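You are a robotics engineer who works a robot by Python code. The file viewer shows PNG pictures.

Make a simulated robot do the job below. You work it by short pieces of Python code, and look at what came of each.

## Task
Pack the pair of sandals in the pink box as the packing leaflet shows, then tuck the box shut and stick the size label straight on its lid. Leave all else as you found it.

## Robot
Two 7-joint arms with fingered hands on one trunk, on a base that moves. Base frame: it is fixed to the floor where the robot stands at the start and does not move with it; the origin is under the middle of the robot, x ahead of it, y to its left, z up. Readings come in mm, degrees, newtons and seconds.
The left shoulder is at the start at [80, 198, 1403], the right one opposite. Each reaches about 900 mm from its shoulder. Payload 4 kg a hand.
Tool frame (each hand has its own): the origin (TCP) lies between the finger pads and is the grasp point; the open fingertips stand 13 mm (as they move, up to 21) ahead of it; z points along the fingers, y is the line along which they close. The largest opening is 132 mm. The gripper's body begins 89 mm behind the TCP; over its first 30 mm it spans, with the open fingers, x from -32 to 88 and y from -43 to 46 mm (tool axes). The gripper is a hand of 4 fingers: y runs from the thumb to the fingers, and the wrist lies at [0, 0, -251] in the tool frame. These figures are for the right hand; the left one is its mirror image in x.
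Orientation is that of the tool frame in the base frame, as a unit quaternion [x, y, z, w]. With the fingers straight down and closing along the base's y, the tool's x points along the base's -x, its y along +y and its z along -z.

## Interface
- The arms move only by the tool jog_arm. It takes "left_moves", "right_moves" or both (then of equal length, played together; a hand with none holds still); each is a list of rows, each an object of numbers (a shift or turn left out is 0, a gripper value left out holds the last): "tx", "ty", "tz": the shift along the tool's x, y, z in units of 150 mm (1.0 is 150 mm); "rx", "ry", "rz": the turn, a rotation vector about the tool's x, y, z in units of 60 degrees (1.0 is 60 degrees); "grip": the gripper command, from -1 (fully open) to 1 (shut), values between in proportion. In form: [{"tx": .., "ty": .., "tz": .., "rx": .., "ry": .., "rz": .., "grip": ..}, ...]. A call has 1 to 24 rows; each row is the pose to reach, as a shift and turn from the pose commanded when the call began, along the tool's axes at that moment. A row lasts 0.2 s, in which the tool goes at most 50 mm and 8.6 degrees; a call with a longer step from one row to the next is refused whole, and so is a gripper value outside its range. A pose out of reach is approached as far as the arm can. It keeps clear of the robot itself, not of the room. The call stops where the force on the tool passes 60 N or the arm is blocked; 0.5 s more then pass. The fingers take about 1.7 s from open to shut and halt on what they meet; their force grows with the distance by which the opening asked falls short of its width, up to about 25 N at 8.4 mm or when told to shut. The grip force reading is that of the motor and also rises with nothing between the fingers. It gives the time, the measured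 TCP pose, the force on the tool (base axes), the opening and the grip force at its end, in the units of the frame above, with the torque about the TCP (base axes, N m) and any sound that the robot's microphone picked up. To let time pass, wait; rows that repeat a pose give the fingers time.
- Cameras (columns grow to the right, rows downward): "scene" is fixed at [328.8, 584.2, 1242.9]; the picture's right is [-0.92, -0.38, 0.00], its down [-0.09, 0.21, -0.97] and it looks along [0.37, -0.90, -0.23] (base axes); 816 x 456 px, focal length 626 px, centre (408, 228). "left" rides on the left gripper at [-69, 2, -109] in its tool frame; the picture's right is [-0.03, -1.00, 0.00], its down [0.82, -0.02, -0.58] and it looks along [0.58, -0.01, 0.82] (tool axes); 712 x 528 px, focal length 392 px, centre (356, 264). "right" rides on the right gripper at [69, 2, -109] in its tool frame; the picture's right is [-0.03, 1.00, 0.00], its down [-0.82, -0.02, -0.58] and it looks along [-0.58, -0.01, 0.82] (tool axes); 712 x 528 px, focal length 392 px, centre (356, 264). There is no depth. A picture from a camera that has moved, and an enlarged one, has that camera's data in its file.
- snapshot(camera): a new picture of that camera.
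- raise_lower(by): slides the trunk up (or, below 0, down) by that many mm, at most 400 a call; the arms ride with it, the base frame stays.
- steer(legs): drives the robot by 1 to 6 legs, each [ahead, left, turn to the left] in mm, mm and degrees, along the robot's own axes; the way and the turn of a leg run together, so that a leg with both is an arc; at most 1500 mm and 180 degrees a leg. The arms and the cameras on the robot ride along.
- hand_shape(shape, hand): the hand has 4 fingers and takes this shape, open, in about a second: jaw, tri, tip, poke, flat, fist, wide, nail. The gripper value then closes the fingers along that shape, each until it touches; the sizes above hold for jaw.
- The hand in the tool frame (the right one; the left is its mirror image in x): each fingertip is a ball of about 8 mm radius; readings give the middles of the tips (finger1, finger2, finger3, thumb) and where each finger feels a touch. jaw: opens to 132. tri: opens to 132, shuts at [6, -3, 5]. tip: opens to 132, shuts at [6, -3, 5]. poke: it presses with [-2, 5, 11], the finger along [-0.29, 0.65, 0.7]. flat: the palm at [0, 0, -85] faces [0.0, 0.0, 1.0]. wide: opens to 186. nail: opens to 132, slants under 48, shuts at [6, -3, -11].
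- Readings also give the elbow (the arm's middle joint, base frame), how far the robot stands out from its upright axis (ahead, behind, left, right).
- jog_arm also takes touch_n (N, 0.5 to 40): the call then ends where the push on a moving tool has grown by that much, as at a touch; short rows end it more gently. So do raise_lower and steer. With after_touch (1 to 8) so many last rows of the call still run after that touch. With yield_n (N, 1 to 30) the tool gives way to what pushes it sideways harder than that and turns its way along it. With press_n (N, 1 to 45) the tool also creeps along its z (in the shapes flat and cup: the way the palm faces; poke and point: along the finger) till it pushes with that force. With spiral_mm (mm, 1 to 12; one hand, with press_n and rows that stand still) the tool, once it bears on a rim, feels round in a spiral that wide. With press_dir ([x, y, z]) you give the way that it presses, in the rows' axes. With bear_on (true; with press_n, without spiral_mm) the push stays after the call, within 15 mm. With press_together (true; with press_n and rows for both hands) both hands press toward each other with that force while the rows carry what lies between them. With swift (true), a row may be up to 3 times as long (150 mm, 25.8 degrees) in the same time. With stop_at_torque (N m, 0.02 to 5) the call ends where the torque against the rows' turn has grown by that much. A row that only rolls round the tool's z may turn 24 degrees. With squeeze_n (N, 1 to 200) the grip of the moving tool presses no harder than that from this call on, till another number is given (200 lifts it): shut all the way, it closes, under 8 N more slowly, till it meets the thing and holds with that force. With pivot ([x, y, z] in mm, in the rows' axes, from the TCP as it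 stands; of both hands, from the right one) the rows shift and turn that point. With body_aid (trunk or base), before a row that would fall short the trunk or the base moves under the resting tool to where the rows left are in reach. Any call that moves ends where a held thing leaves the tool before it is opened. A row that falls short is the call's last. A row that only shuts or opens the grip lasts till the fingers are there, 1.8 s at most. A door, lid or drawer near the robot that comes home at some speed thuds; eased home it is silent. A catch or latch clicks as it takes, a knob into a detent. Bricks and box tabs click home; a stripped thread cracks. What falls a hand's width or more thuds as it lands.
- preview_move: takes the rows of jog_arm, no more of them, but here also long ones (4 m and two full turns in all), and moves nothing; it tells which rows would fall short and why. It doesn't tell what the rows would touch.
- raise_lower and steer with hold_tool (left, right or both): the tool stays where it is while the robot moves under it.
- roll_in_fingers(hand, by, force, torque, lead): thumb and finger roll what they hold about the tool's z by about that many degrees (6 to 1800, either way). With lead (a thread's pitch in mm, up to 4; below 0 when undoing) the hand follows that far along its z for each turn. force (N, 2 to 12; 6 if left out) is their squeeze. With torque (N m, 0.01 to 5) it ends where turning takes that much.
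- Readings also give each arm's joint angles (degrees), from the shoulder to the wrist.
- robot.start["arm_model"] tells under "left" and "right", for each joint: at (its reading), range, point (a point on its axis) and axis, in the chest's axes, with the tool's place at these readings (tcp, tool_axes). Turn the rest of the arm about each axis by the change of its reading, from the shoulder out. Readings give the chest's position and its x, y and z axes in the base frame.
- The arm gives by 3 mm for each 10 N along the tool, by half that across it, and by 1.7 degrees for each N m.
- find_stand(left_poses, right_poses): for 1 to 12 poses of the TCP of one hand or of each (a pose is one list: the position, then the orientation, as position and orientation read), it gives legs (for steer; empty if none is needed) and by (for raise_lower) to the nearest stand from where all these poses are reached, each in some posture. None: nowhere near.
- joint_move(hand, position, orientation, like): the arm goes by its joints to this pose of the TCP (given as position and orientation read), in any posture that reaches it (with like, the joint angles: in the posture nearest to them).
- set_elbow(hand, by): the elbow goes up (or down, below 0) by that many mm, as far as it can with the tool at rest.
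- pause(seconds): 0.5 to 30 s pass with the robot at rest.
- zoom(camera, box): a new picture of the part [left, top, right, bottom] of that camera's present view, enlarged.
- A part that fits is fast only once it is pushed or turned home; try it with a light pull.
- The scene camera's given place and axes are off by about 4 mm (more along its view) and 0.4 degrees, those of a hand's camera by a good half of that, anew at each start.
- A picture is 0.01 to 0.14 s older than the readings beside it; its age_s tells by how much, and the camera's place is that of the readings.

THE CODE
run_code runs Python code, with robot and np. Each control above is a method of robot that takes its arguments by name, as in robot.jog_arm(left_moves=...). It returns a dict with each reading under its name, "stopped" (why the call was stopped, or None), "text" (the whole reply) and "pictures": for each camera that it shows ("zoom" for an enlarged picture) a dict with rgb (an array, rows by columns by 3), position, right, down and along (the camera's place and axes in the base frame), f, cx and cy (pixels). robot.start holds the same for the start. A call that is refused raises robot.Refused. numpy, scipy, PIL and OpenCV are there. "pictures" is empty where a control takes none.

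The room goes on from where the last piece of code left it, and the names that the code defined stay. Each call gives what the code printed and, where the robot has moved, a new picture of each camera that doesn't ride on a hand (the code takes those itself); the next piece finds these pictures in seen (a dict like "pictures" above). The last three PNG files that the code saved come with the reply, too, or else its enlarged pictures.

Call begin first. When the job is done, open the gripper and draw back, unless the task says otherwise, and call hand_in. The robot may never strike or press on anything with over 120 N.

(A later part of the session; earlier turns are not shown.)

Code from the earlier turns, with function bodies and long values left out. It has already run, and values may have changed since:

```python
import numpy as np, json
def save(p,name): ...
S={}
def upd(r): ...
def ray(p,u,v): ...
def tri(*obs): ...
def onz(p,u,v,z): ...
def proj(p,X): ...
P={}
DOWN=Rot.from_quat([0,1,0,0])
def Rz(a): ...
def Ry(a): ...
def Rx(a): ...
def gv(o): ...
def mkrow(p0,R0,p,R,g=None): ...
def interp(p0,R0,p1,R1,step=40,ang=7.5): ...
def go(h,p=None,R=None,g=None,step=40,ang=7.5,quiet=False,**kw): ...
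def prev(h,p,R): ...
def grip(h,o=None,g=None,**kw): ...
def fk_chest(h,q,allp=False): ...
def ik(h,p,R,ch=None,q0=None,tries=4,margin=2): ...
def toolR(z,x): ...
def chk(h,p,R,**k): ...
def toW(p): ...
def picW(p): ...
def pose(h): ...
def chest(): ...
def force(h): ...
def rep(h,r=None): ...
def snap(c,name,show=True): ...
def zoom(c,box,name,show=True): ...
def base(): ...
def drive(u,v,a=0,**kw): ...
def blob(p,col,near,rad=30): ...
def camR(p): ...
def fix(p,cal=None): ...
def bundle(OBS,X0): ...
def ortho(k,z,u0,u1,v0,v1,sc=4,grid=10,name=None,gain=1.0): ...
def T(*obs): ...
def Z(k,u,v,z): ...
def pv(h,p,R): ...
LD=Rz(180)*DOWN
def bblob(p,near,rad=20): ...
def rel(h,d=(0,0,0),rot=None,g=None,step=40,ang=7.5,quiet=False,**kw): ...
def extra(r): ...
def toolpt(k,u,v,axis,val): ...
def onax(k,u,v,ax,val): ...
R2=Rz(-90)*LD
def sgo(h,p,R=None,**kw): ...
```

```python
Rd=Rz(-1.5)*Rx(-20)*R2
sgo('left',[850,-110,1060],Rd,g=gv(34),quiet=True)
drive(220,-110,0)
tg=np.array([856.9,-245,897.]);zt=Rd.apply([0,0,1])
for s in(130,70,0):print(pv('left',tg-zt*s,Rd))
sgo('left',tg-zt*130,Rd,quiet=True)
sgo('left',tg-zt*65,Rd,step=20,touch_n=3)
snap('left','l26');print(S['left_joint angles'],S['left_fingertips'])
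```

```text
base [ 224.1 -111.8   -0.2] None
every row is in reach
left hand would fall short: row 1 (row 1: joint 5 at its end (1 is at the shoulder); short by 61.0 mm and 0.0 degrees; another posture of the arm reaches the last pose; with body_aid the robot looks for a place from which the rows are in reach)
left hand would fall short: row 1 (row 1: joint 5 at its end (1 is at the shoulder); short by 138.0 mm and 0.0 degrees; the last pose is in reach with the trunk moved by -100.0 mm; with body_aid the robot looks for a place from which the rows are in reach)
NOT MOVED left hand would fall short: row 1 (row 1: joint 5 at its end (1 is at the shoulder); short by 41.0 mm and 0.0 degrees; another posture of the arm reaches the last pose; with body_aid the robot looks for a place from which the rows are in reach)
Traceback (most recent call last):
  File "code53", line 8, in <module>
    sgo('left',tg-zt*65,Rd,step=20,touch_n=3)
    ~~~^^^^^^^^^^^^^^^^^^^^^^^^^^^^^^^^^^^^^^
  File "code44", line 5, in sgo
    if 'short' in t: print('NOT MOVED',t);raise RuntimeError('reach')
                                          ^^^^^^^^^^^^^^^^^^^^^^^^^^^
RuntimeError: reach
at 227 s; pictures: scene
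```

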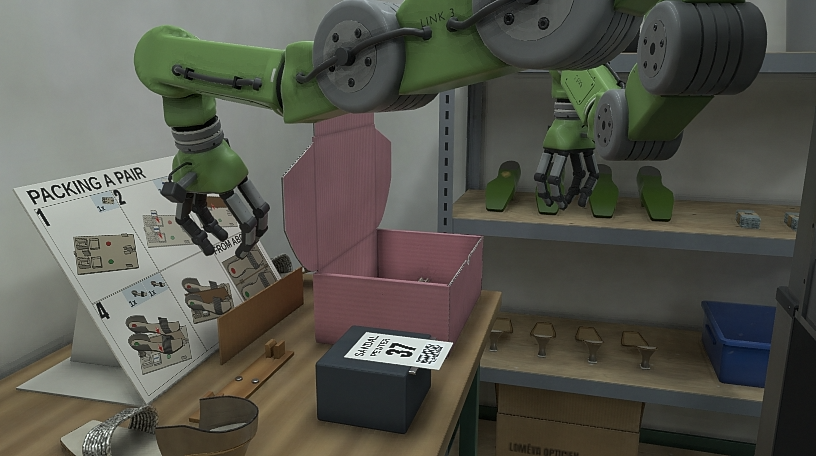

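```python
def armpts(h,q,ch=None):
    c,C=ch if ch is not None else chest();p,R,pts=fk_chest(h,q,True)
    return np.vstack([pts,p])@C.T+c
def lidpts(u=762,vc=-421):
    L=[]
    for v in np.arange(-138,139,10):
        for z in np.arange(960,1241,10):L.append((u,vc+v,z))
    for s in(1,-1):
        for w in np.arange(0,98,8):
            for z in np.arange(960+85*(w/97)**2,1157-40*w/97,8):L.append((u,vc+s*(138+w),z))
    return np.array(L,float)
LID=lidpts()
def segd(a,b,Q):
    d=b-a;t=np.clip((Q-a)@d/(d@d),0,1);return np.linalg.norm(Q-a-t[:,None]*d,axis=1).min()
def clear(h,q,ch=None,Q=None):
    Q=LID if Q is None else Q;A=armpts(h,q,ch)
    return np.array([segd(A[3],A[4],Q),segd(A[4],A[5],Q),segd(A[5],A[6],Q),segd(A[6],A[7],Q)])
c,C=chest();print(c,S['left_joint angles'])
for lean in(20,12,6):
  for dz in(0,-60,-120):
    R=Rz(-1.5)*Rx(-lean)*R2;ch=(c+[0,0,dz],C);out=[]
    for p in([857,-240,897],[857,-240,1020],[660,-371,905]):
        e,q=ik('left',p,R,ch=ch,tries=1);out.append((round(e),round(q[4]),round(q[5]),clear('left',q,ch).round().tolist()))
    print(lean,dz,out)
```

```text
[ 225.4 -111.7 1420. ] [-20.1, 44.1, 20.8, 31.3, 163.8, 108.9, -15.4]
20 0 [(43, 162, 89, [177.0, 54.0, 56.0, 59.0]), (4, 162, 110, [186.0, 147.0, 118.0, 93.0]), (8, 162, 98, [251.0, 106.0, 105.0, 104.0])]
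20 -60 [(23, 162, 100, [158.0, 57.0, 76.0, 77.0]), (0, 161, 114, [176.0, 141.0, 120.0, 95.0]), (0, 161, 105, [246.0, 100.0, 100.0, 101.0])]
20 -120 [(5, 162, 110, [148.0, 66.0, 93.0, 92.0]), (0, 156, 123, [161.0, 131.0, 120.0, 95.0]), (0, 155, 117, [239.0, 100.0, 100.0, 101.0])]
12 0 [(29, 162, 84, [171.0, 53.0, 61.0, 64.0]), (0, 159, 103, [197.0, 136.0, 119.0, 95.0]), (0, 159, 96, [242.0, 101.0, 101.0, 101.0])]
12 -60 [(9, 162, 93, [146.0, 53.0, 84.0, 86.0]), (0, 153, 115, [173.0, 135.0, 119.0, 95.0]), (0, 153, 110, [237.0, 101.0, 101.0, 101.0])]
12 -120 [(0, 159, 102, [131.0, 51.0, 96.0, 95.0]), (0, 148, 123, [157.0, 131.0, 119.0, 95.0]), (0, 146, 121, [233.0, 101.0, 101.0, 101.0])]
6 0 [(26, 162, 78, [172.0, 54.0, 61.0, 64.0]), (0, 155, 99, [200.0, 117.0, 117.0, 95.0]), (0, 154, 98, [238.0, 102.0, 102.0, 102.0])]
6 -60 [(11, 160, 86, [147.0, 54.0, 81.0, 83.0]), (0, 148, 113, [175.0, 115.0, 117.0, 95.0]), (0, 147, 112, [233.0, 102.0, 102.0, 102.0])]
6 -120 [(0, 156, 97, [125.0, 48.0, 95.0, 95.0]), (0, 143, 122, [158.0, 113.0, 117.0, 95.0]), (0, 141, 124, [230.0, 102.0, 102.0, 102.0])]
at 227 s; pictures: none, as the robot has not moved
```

```python
for du,dv in((30,0),(30,80),(30,160)):
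 for lean in(10,):
  for dz in(-60,-130):
    R=Rz(-1.5)*Rx(-lean)*R2;ch=(c+[du,dv,dz],C);out=[]
    for p in([857,-210,897],[857,-210,1020],[660,-336,905],[660,-336,1030]):
        e,q=ik('left',p,R,ch=ch,tries=1);out.append((round(e),round(q[4]),round(q[5]),int(clear('left',q,ch)[1])))
    print(du,dv,lean,dz,out)
```

```text
30 0 10 -60 [(0, 157, 104, 67), (0, 145, 126, 140), (0, 147, 119, 101), (0, 133, 140, 107)]
30 0 10 -130 [(0, 150, 118, 62), (0, 140, 134, 131), (0, 139, 132, 101), (0, 129, 146, 107)]
30 80 10 -60 [(7, 162, 89, 77), (0, 151, 114, 156), (0, 152, 106, 101), (0, 140, 129, 107)]
30 80 10 -130 [(0, 156, 104, 74), (0, 145, 124, 146), (0, 145, 120, 101), (0, 134, 138, 107)]
30 160 10 -60 [(38, 162, 81, 72), (16, 160, 94, 159), (11, 162, 81, 110), (0, 151, 108, 107)]
30 160 10 -130 [(23, 162, 88, 80), (12, 155, 104, 158), (0, 156, 96, 101), (0, 145, 119, 107)]
at 227 s; pictures: none, as the robot has not moved
```

```python
Rd=Rz(-1.5)*Rx(-10)*R2
sgo('left',[830,-150,1090],Rd,quiet=True)
drive(254,-50,0)
r=upd(robot.raise_lower(by=float(1300-chest()[0][2])));extra(r);rep('left');rep('right')
tg=np.array([857.8,-210,897.]);zt=Rd.apply([0,0,1])
sgo('left',tg-zt*80,Rd,quiet=True,step=25)
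print(pv('left',tg,Rd))
snap('left','l26');print(S['left_joint angles'],S['left_fingertips'],clear('left',S['left_joint angles']))
```

```text
base [250.1 -46.8  -0.2] None
left pos [858.6 -88.1 968.6] z [-0.002, -0.171, -0.985] y [-1.0, 0.024, -0.002] F [-0.1  0.2 -0.2] M [-0.02, -0.01, 0.02] open 33.8 gf 0.0 stop None
right pos [ 443.5 -578.5  902.7] z [-0.004, 0.002, -1.0] y [0.71, 0.704, -0.001] F [0.8 0.  0.1] M [-0.02, 0.02, 0.02] open 29.2 gf 0.0 stop None
every row is in reach
[-29.4, 50.9, 23.8, 29.3, 146.6, 122.7, -12.5] [[-18.4, 25.0, 5.5], [18.2, 25.4, 5.2], [18.0, -24.6, 4.8], [-18.8, -25.6, 4.4]] [167.5 121.1 108.9  97.5]
at 234 s; pictures: scene, l26.png
```

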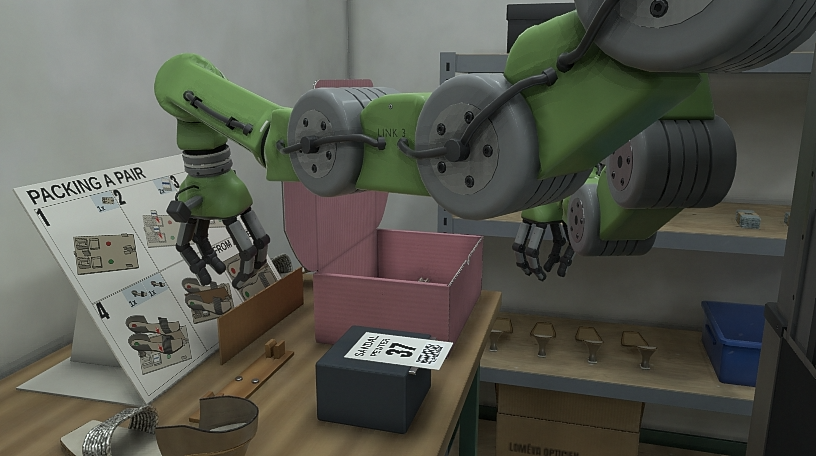

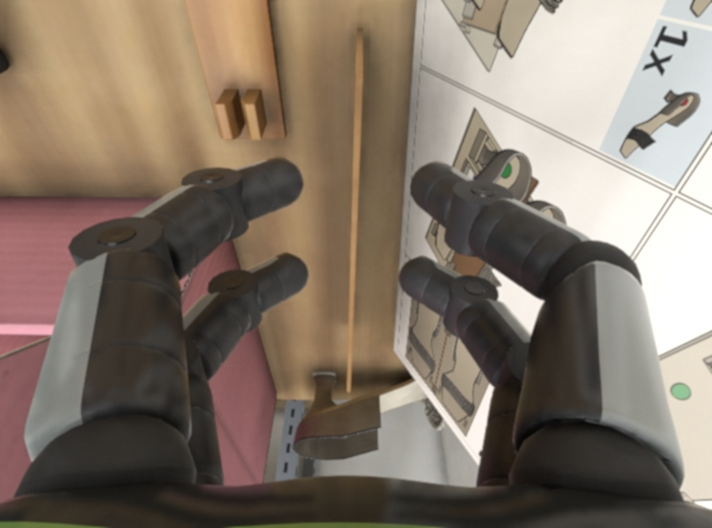

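```python
a,b=Z('l26',359,68,918),Z('l26',349,392,918);print(a,b,toolpt('l26',359,68,2,60),toolpt('l26',349,392,2,95))
ug=a[0]+(b[0]-a[0])*(-210-a[1])/(b[1]-a[1]);print(ug)
tg=np.array([ug,-210,897.])
sgo('left',tg-zt*35,Rd,step=15,touch_n=3)
snap('left','l27')
```

```text
[ 857.7 -162.6  918. ] [ 851.4 -421.5  918. ] [-42.3   2.3  60. ] [207.    1.8  95. ]
856.5493577541099
left pos [ 857.4 -203.6  931.8] z [-0.006, -0.176, -0.984] y [-1.0, 0.026, 0.001] F [-0.4 -0.2 -0.4] M [0.02, 0.03, -0.02] open 33.8 gf 0.2 stop None
at 237 s; pictures: scene, l27.png
```

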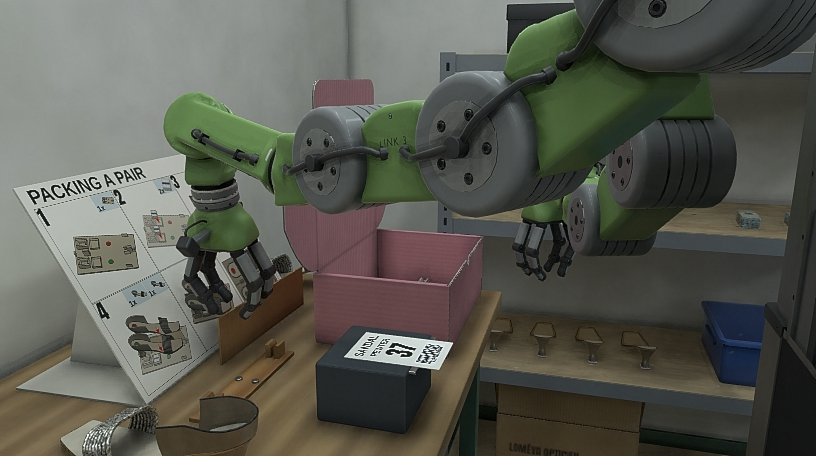

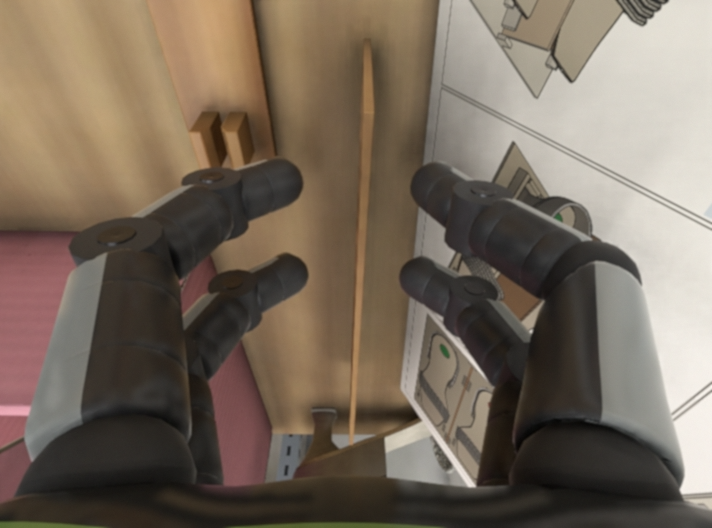

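```python
rel('left',np.array([2,0,0])+zt*36,step=8,touch_n=3)
snap('left','l27')
```

```text
left pos [ 858.7 -209.9  897.2] z [-0.006, -0.176, -0.984] y [-1.0, 0.026, 0.001] F [ 0.3 -0.7 -0.1] M [0.0, 0.0, 0.03] open 33.8 gf 0.1 stop None
at 238 s; pictures: scene, l27.png
```

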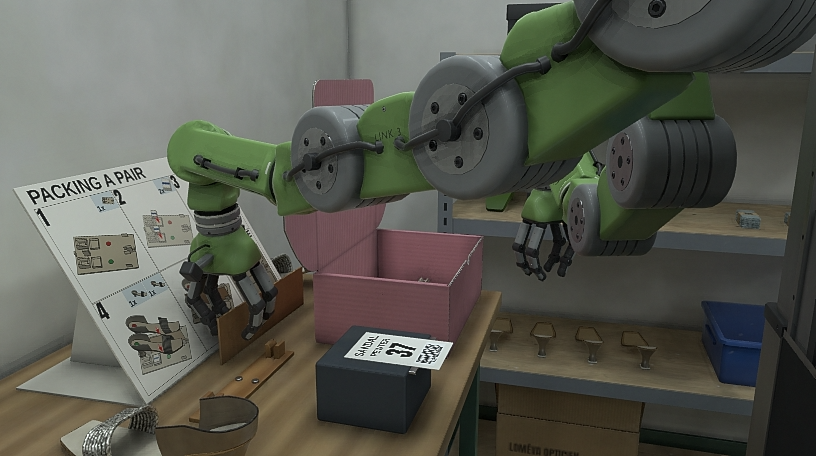

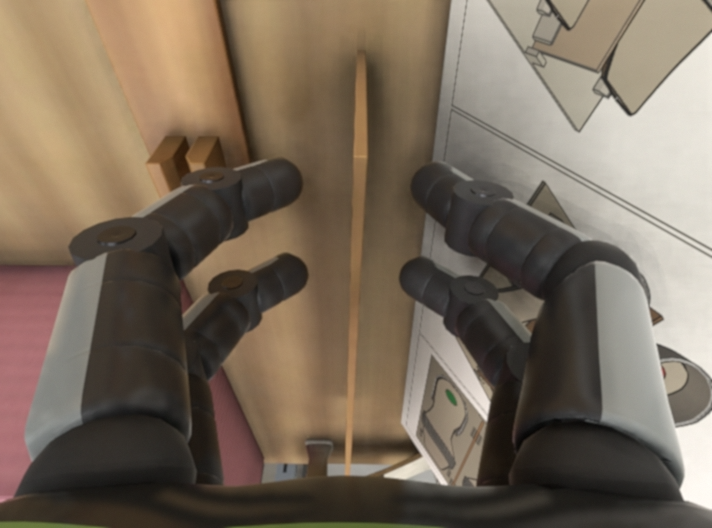

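```python
grip('left',14,squeeze_n=200)
grip('left',g=1.0);print(S['left_fingertips'])
rel('left',(0,0,20),step=5)
snap('left','l28');zoom('scene',[170,230,330,380],'sz5')
```

```text
left pos [ 858.5 -209.5  896.9] z [-0.004, -0.175, -0.985] y [-1.0, 0.025, -0.0] F [0.1 0.3 0.6] M [-0.02, -0.02, 0.02] open 13.3 gf 0.1 stop None
   > left_touch: [[-17.5, 1.7, 4.8], [17.8, 1.9, 4.4], [18.0, -1.2, 4.9], [-18.6, -1.4, 5.0]]
left pos [ 860.5 -210.4  896. ] z [-0.006, -0.176, -0.984] y [-1.0, 0.026, 0.001] F [-0.1  0.6 -0.5] M [0.02, 0.03, 0.0] open 0.1 gf 25.4 stop None
[[-17.3, 6.8, 4.8], [18.0, 7.2, 4.7], [18.6, -6.6, 5.0], [-17.8, -5.5, 4.9]]
   > left_touch: [[-18.4, 2.0, 5.0], [18.2, 2.0, 3.8], [18.7, -0.7, 4.2], [-18.1, -1.1, 4.2]]
left pos [ 858.6 -210.5  916.8] z [-0.004, -0.175, -0.985] y [-1.0, 0.025, -0.0] F [ 0.4 -0.  -0.6] M [-0.04, -0.01, 0.02] open 0.1 gf 25.1 stop None
at 242 s; pictures: scene, l28.png, sz5.png
```

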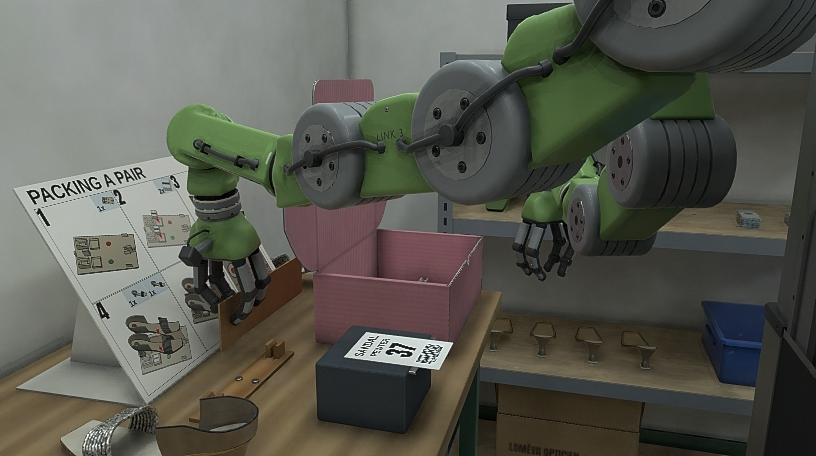

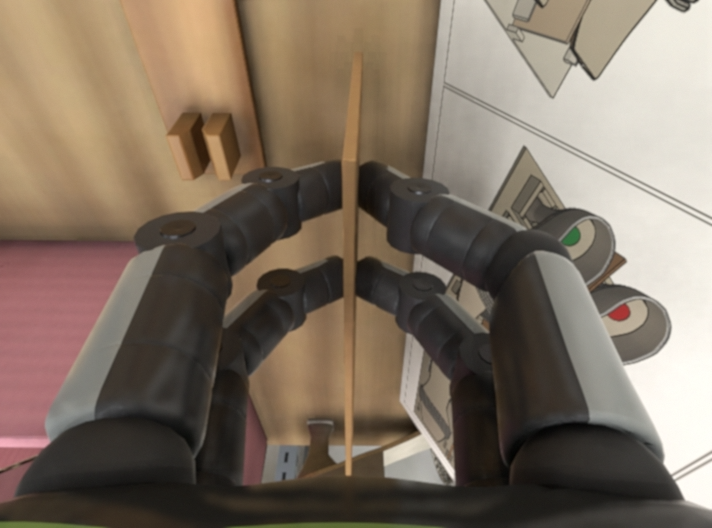

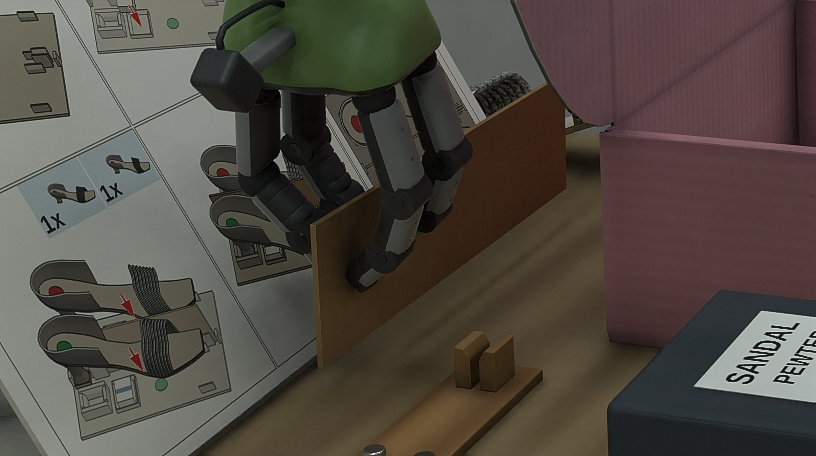

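```python
rel('left',(0,0,20),quiet=True)
r=upd(robot.raise_lower(by=95));extra(r);rep('left')
sgo('left',[850,55,1035],Rd,step=30,quiet=True)
sgo('left',[715,50,1030],Rd,step=30,quiet=True)
Rd2=Rx(-8)*R2
sgo('left',[690,-60,1030],Rd2,step=30,quiet=True)
sgo('left',[660,-336,1030],Rd2,step=30)
snap('left','l29');zoom('scene',[300,170,500,330],'sz6')
```

```text
> left_touch: [[-17.9, 2.2, 5.4], [17.8, 2.0, 4.0], [17.7, -0.9, 3.8], [-17.4, -1.2, 4.4]]
left pos [ 857.5 -210.  1030.8] z [-0.004, -0.175, -0.985] y [-1.0, 0.025, -0.0] F [-0.5 -0.  -0.1] M [0.02, -0.0, -0.02] open 0.1 gf 24.3 stop None
   > left_touch: [[-17.8, 2.2, 3.6], [17.3, 2.2, 3.5], [18.3, -1.2, 4.2], [-18.2, -0.6, 4.1]]
left pos [ 661.2 -335.5 1028.7] z [-0.001, -0.14, -0.99] y [-1.0, 0.002, 0.001] F [-0.4  0.6 -0.6] M [0.01, 0.02, -0.01] open 0.1 gf 25.0 stop None
at 252 s; pictures: scene, l29.png, sz6.png
```

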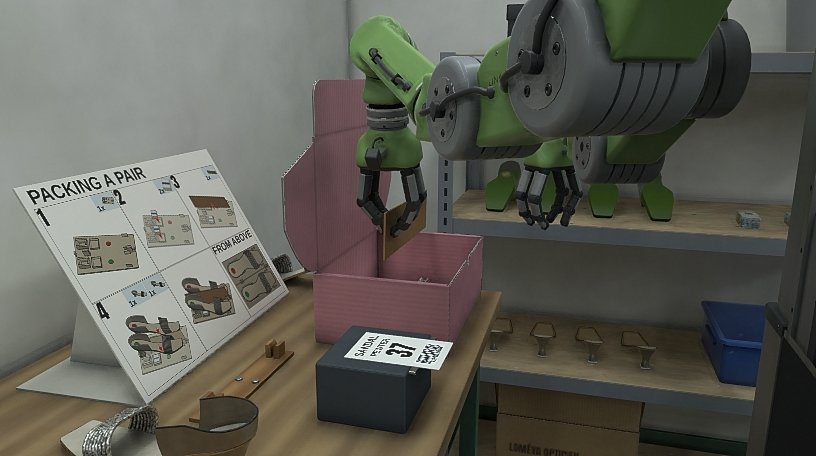

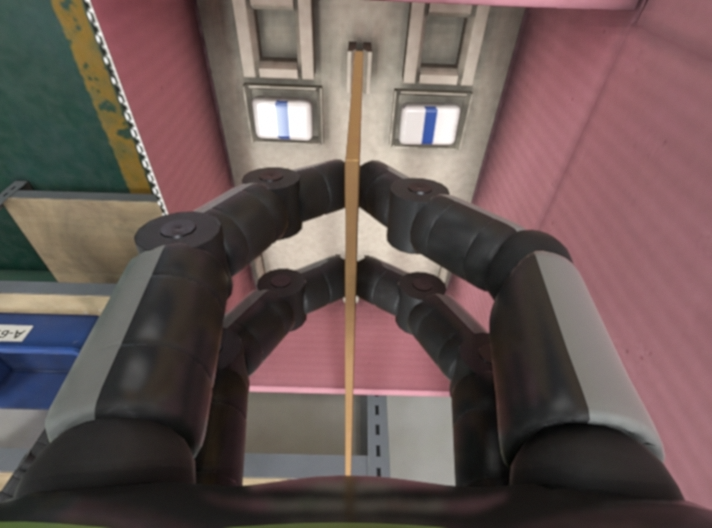

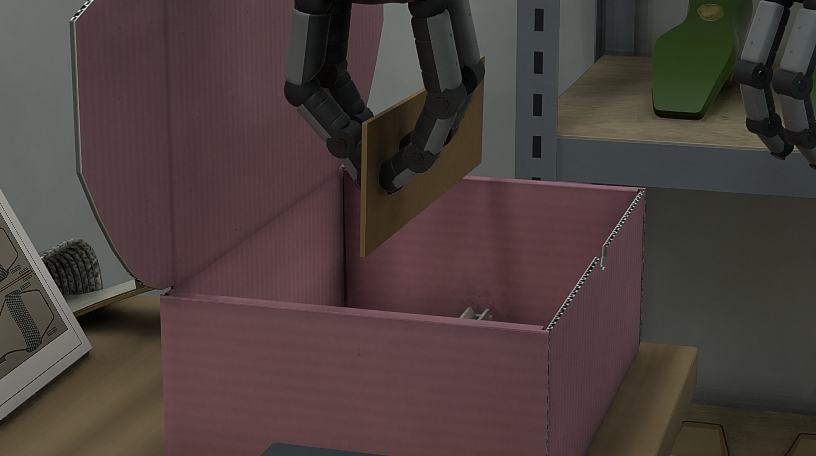

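```python
Rd2=Rx(-10)*R2
sgo('left',[660,-334,1020],Rd2,quiet=True)
rep('right');print(S['right_joint angles'])
sgo('right',[520,-620,1050],DOWN,quiet=True)
sgo('right',[600,-620,1060],Rz(60)*DOWN,quiet=True,g=-1)
snap('right','r9');snap('left','l29');zoom('scene',[300,170,500,330],'sz6')
```

```text
right pos [ 442.5 -578.9  998.9] z [-0.002, 0.001, -1.0] y [0.71, 0.704, -0.001] F [-0.4  0.  -0.6] M [0.02, 0.02, 0.03] open 29.2 gf 0.0 stop None
[71.0, -30.8, 75.5, 69.3, 117.1, 151.1, 1.2]
at 258 s; pictures: scene, r9.png, l29.png, sz6.png
```

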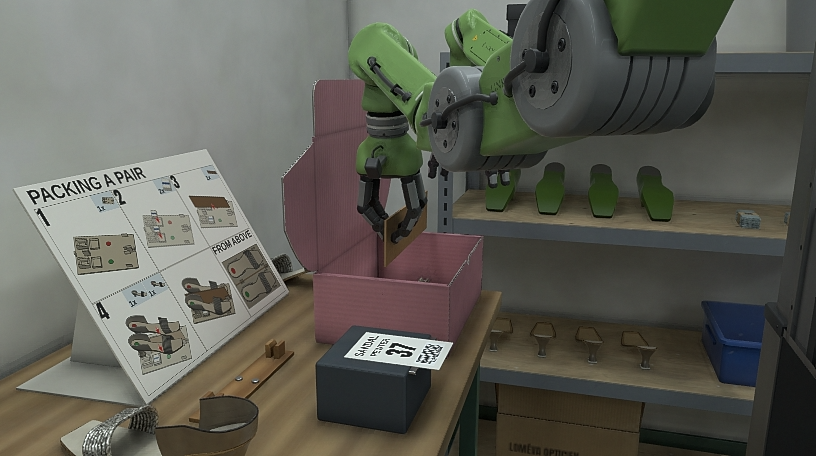

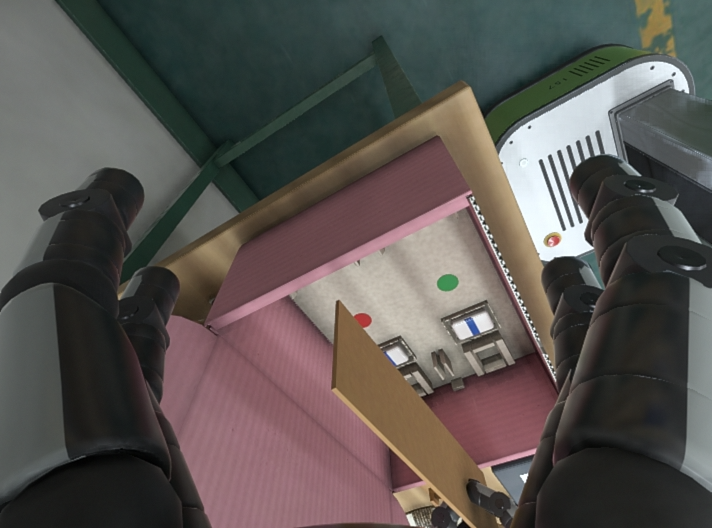

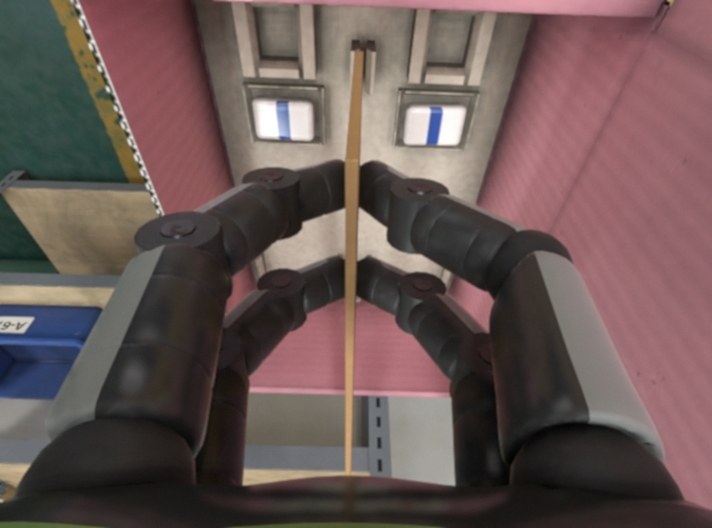

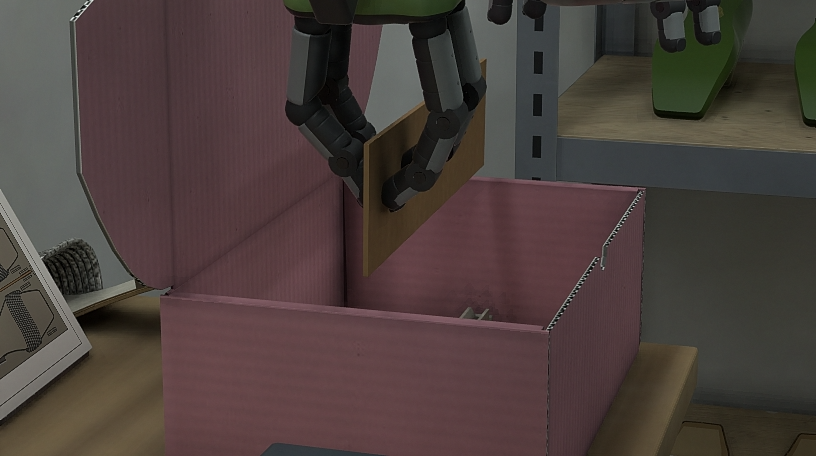

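```python
print('near top',T(('l29',352,160),('sz6',366,141)))
print('near bot',T(('l29',359,51),('sz6',366,276)))
print('far top',T(('r9',333,388),('sz6',485,60)))
print('far bot',T(('r9',338,301),('sz6',484,165)))
rep('left')
sgo('right',[590,-510,1090],DOWN,quiet=True)
snap('right','r10');zoom('right',[300,170,640,420],'rz10')
```

```text
near top (array([ 655.8, -287.5, 1044.7]), [0.1, 0.1])
near bot (array([ 656.7, -288.8,  973.4]), [0.1, 0.1])
far top (array([ 658.3, -544.7, 1041.9]), [0.9, 0.9])
far bot (array([ 658.6, -544. ,  973.2]), [1.2, 1.2])
left pos [ 658.7 -334.  1019.1] z [-0.003, -0.173, -0.985] y [-1.0, 0.002, 0.003] F [ 0.2 -0.  -1.4] M [0.01, 0.01, -0.03] open 0.1 gf 24.9 stop None
NOT MOVED right hand would fall short: row 1 (row 1: joint 3, 6 at its end (1 is at the shoulder); short by 16.0 mm and 8.0 degrees; no clear posture reaches the last pose from here; it does with the base 0.0 mm ahead and 100.0 to the left; it does with the tool turned by [-15.0, -2.0, 0.0] degrees about the base axes; with body_aid the robot looks for a place from which the rows are in reach)
Traceback (most recent call last):
  File "code62", line 7, in <module>
    sgo('right',[590,-510,1090],DOWN,quiet=True)
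    ~~~^^^^^^^^^^^^^^^^^^^^^^^^^^^^^^^^^^^^^^^^^
  File "code44", line 5, in sgo
    if 'short' in t: print('NOT MOVED',t);raise RuntimeError('reach')
                                          ^^^^^^^^^^^^^^^^^^^^^^^^^^^
RuntimeError: reach
at 258 s; pictures: scene
```

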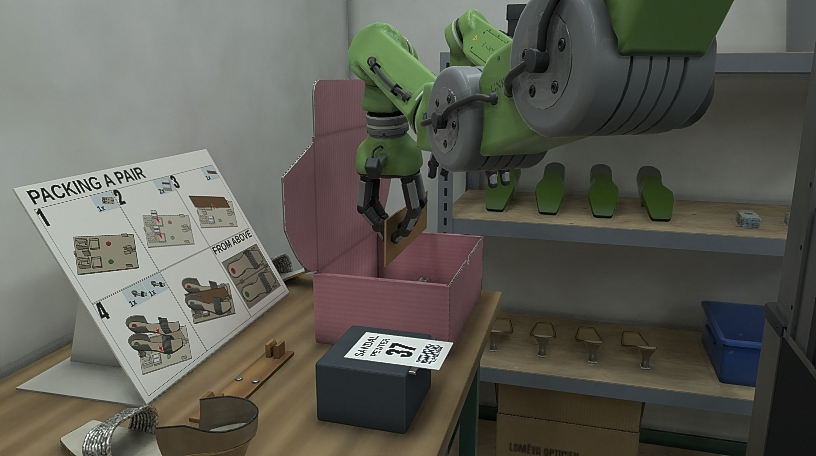

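```python
rel('left',(2.5,-2.5,-70),step=20,touch_n=3)
sgo('right',[595,-530,1045],Rz(15)*DOWN,quiet=True)
snap('right','r10');snap('left','l30')
```

```text
> left_touch: [[-17.3, 2.0, 5.1], [18.2, 1.8, 3.6], [17.4, -2.0, 4.0], [-17.8, -0.6, 3.8]]
left pos [ 660.3 -333.3  948.8] z [-0.003, -0.173, -0.985] y [-1.0, 0.002, 0.003] F [ 1.   0.4 -0.2] M [0.03, 0.01, -0.02] open 0.1 gf 24.5 stop None
at 263 s; pictures: scene, r10.png, l30.png
```

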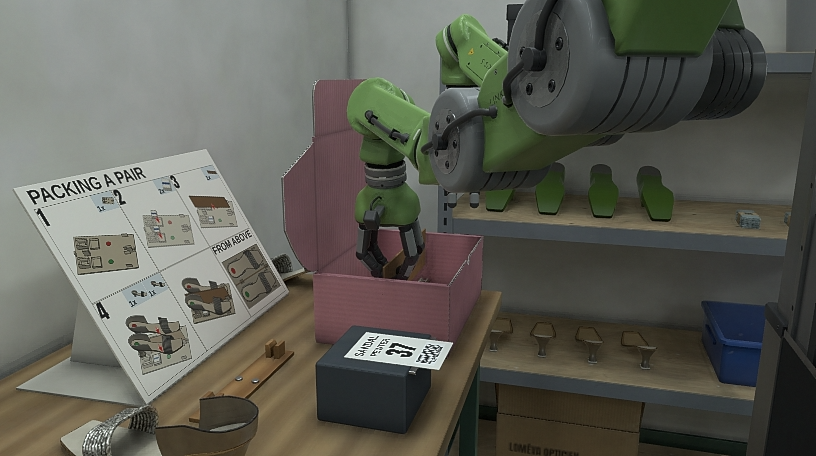

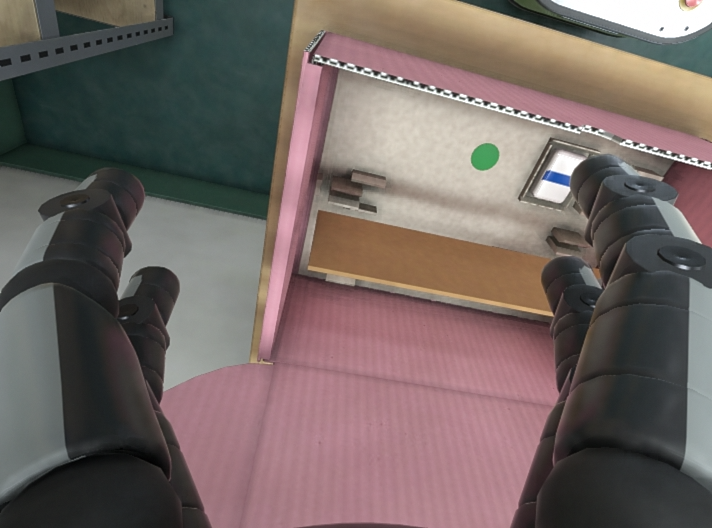

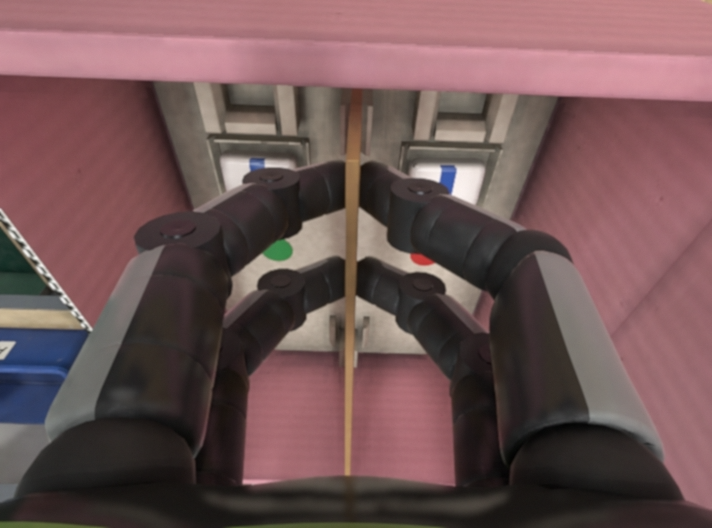

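```python
rel('left',(0,0,-14),step=7,touch_n=2)
zoom('left',[315,90,405,180],'lza');zoom('left',[300,300,400,400],'lzb');zoom('right',[290,150,410,280],'rza')
print([blob(P['l30'],c,np.array(n)) for c,n in(('green',(277,250)),)],Z('r10',485,157,855.5))
```

```text
> left_touch: [[-17.6, 2.4, 3.3], [18.2, 2.4, 4.3], [18.4, -0.6, 4.5], [-18.6, -1.1, 4.2]]
left pos [ 661.9 -333.2  933.8] z [-0.003, -0.173, -0.985] y [-1.0, 0.002, 0.003] F [ 0.2 -0.   0. ] M [0.01, -0.0, 0.03] open 0.1 gf 25.1 stop None
[(array([279.1, 250.7]), np.int32(396))] [ 609.7 -424.5  855.5]
at 264 s; pictures: scene, lza.png, lzb.png, rza.png
```

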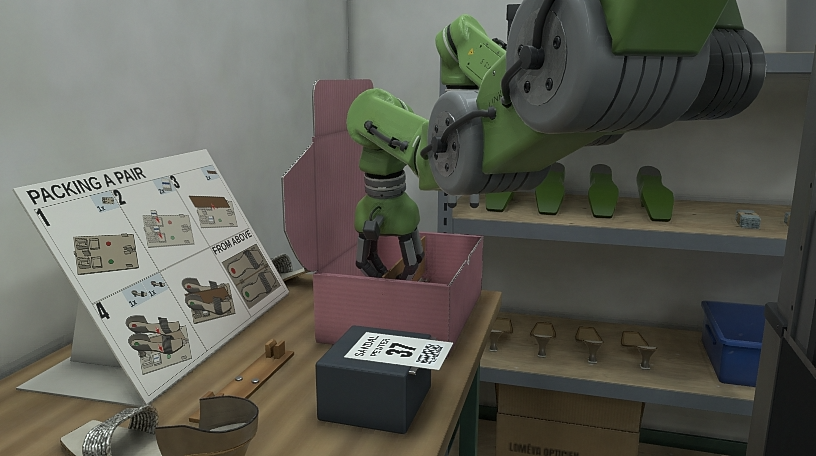

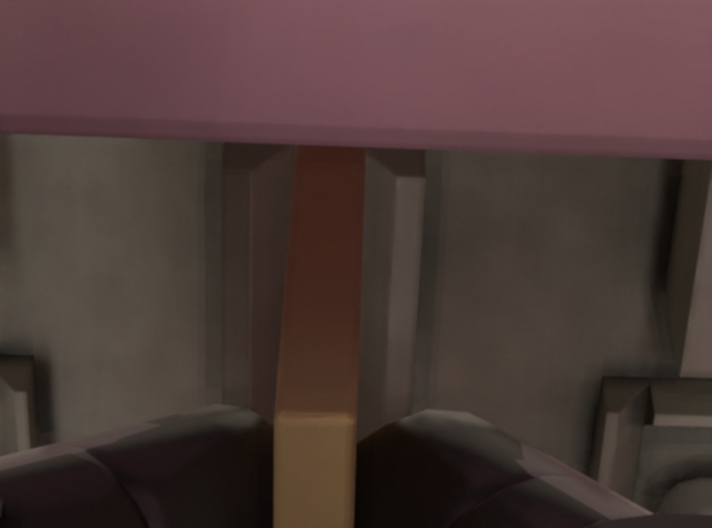

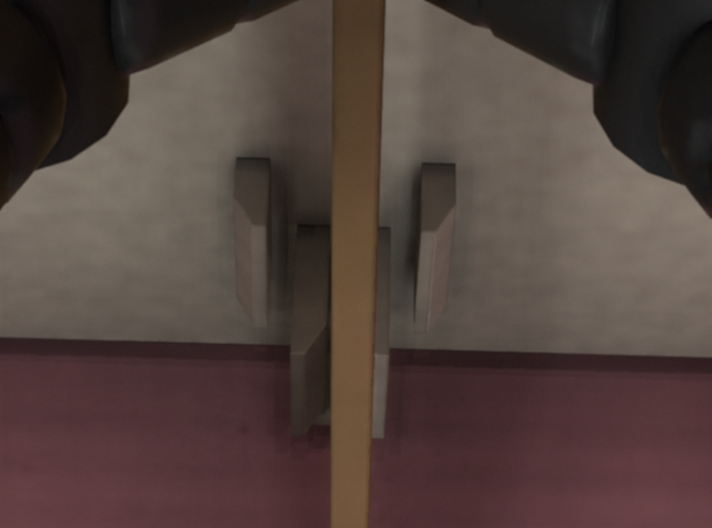

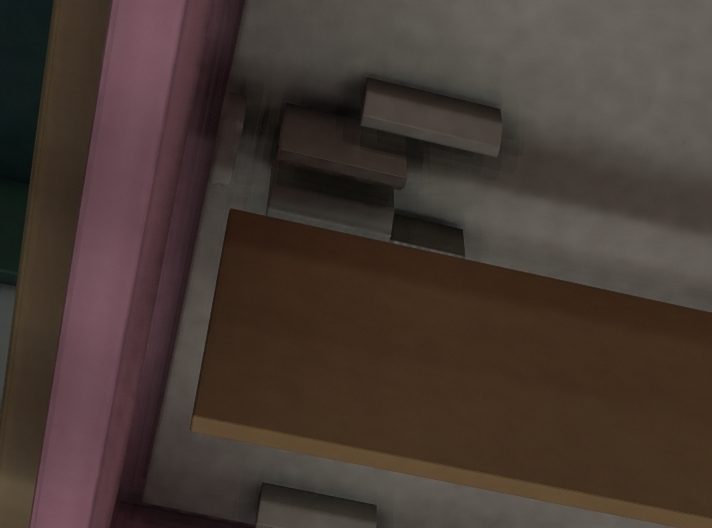

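```python
print('div far bottom',Z('rza',230,209,888),'top',Z('rza',191,428,957))
print('slot far base',Z('rza',288,103,855.5),'toe guide',Z('rza',368,78,855.5),Z('rza',501,109,855.5))
print('stop',Z('rza',247,97,855.5),Z('rza',238,175,855.5))
print('orig stop R',Z('rz6',172,238,856.5),Z('rz6',178,300,856.5),'orig stop L',Z('rz5',487,258,856.5),Z('rz5',484,290,856.5))
print('orig toe guide',Z('rz6',291,180,856.5),Z('rz6',449,177,856.5))
```

```text
div far bottom [ 660.4 -545.5  888. ] top [ 662.1 -545.7  957. ]
slot far base [ 651.5 -538.   855.5] toe guide [ 642.9 -524.   855.5] [ 643.  -497.1  855.5]
stop [ 652.2 -546.1  855.5] [ 668.9 -544.8  855.5]
orig stop R [ 653.  -553.1  856.5] [ 664.1 -553.9  856.5] orig stop L [ 654.8 -292.8  856.5] [ 666.1 -292.3  856.5]
orig toe guide [ 643.4 -531.   856.5] [ 643.7 -503.8  856.5]
at 264 s; pictures: none, as the robot has not moved
```

```python
rel('left',(0,1.8,0),rot=Rz(-0.3),quiet=True)
rel('left',(0,0,-36),step=2,touch_n=3)
zoom('right',[290,150,410,280],'rza');snap('left','l31')
```

```text
> left_touch: [[-18.1, 2.5, 4.3], [18.6, 1.7, 4.1], [19.1, -0.4, 4.3], [-18.3, -1.2, 4.0]]
   > stopped in row 18 (left hand): the force on the tool changed by as much as was asked; the commanded pose now lies on the row's line, as far along as the tool got
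left pos [ 662.6 -332.4  901.4] z [0.001, -0.169, -0.986] y [-1.0, 0.007, -0.002] F [-0.2  0.2  0.9] M [-0.07, 0.02, 0.01] open 0.1 gf 24.9 stop stopped in row 18 (left hand): the force on the tool changed by as much as was asked; the commanded pose now lies on the row's line, as far along as the tool got
at 269 s; pictures: scene, rza.png, l31.png
```

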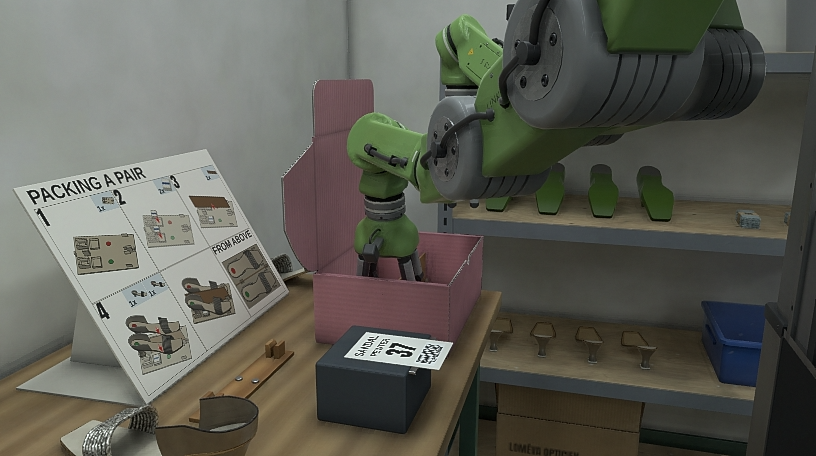

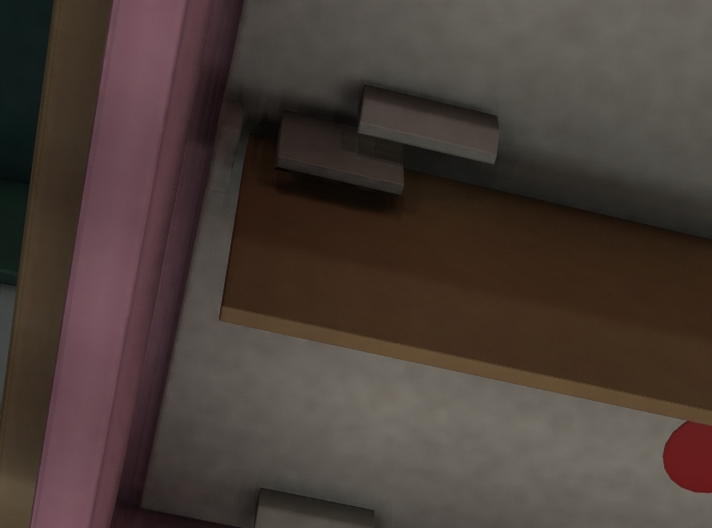

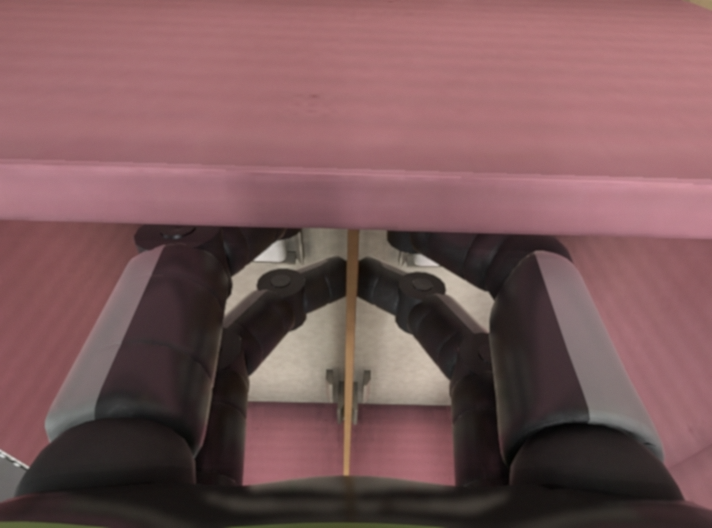

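```python
grip('left',22)
rel('left',(0,-3,45),step=12,quiet=True,touch_n=4)
rel('left',(0,0,85),quiet=True,g=gv(90))
snap('left','l32');snap('right','r11')
```

```text
left pos [ 662.4 -332.7  901.4] z [0.002, -0.168, -0.986] y [-1.0, 0.007, -0.004] F [-0.3 -0.1  0. ] M [-0.01, -0.01, -0.03] open 23.5 gf 0.0 stop None
at 274 s; pictures: scene, l32.png, r11.png
```

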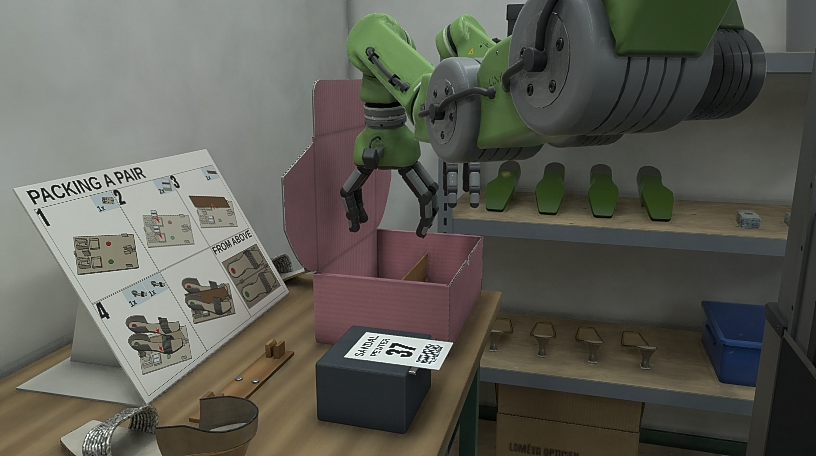

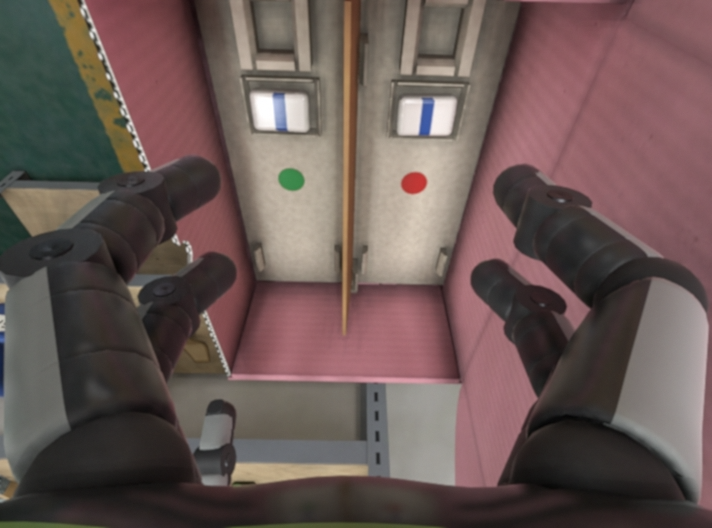

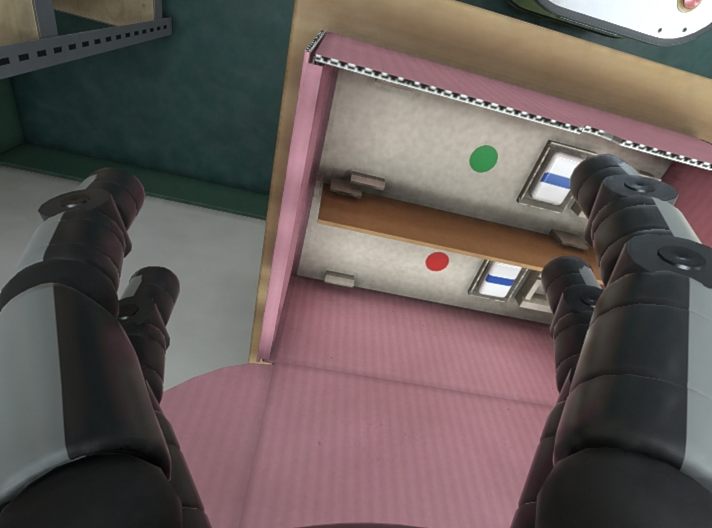

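```python
zoom('scene',[205,225,300,315],'sz7')
sgo('left',[700,-100,1040],R2,quiet=True,g=-1)
sgo('left',[780,60,1060],Ry(22)*LD,quiet=True)
snap('left','l33');zoom('scene',[40,380,290,456],'sz8')
```

```text
at 279 s; pictures: scene, sz7.png, l33.png, sz8.png
```

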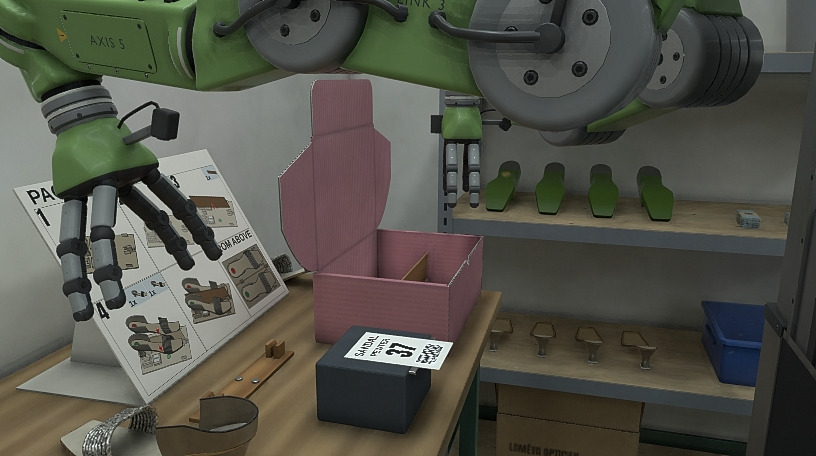

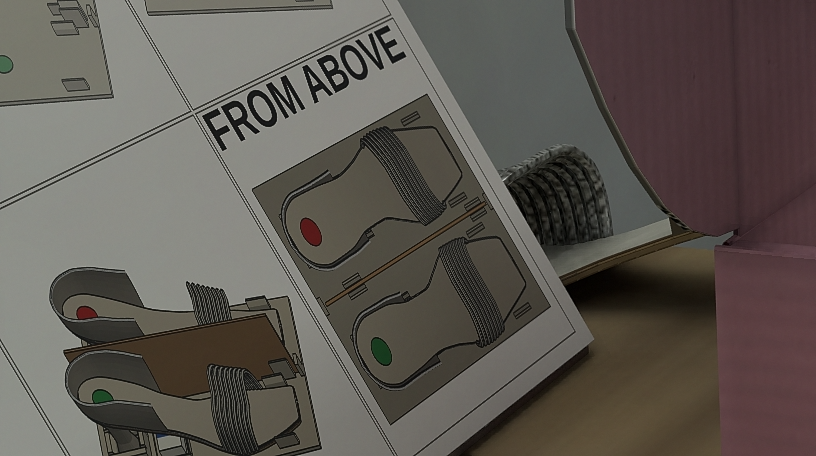

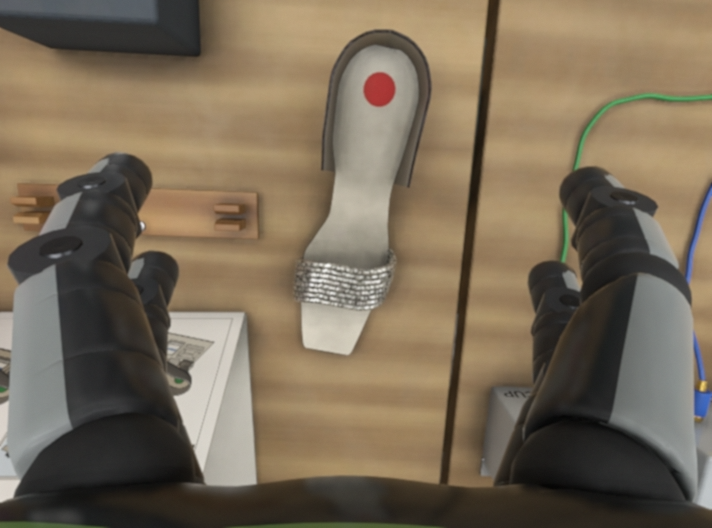

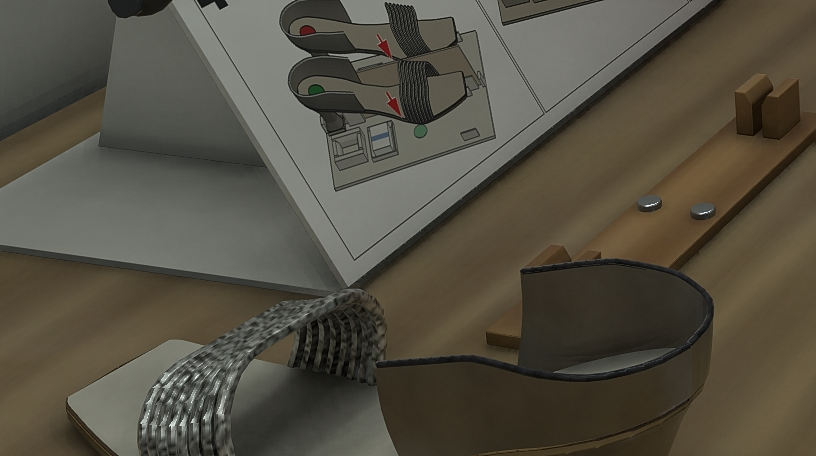

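```python
zoom('left',[260,10,480,380],'lz33')
print(pv('left',[770,170,960],Rx(-35)*R2))
sgo('left',[770,150,1030],R2,quiet=True)
sgo('left',[770,190,985],Rx(-20)*R2,quiet=True)
snap('left','l34');print(S['left_joint angles'])
```

```text
every row is in reach
[16.4, -8.4, 78.0, 29.6, 152.1, 131.1, -59.9]
at 283 s; pictures: scene, lz33.png, l34.png
```

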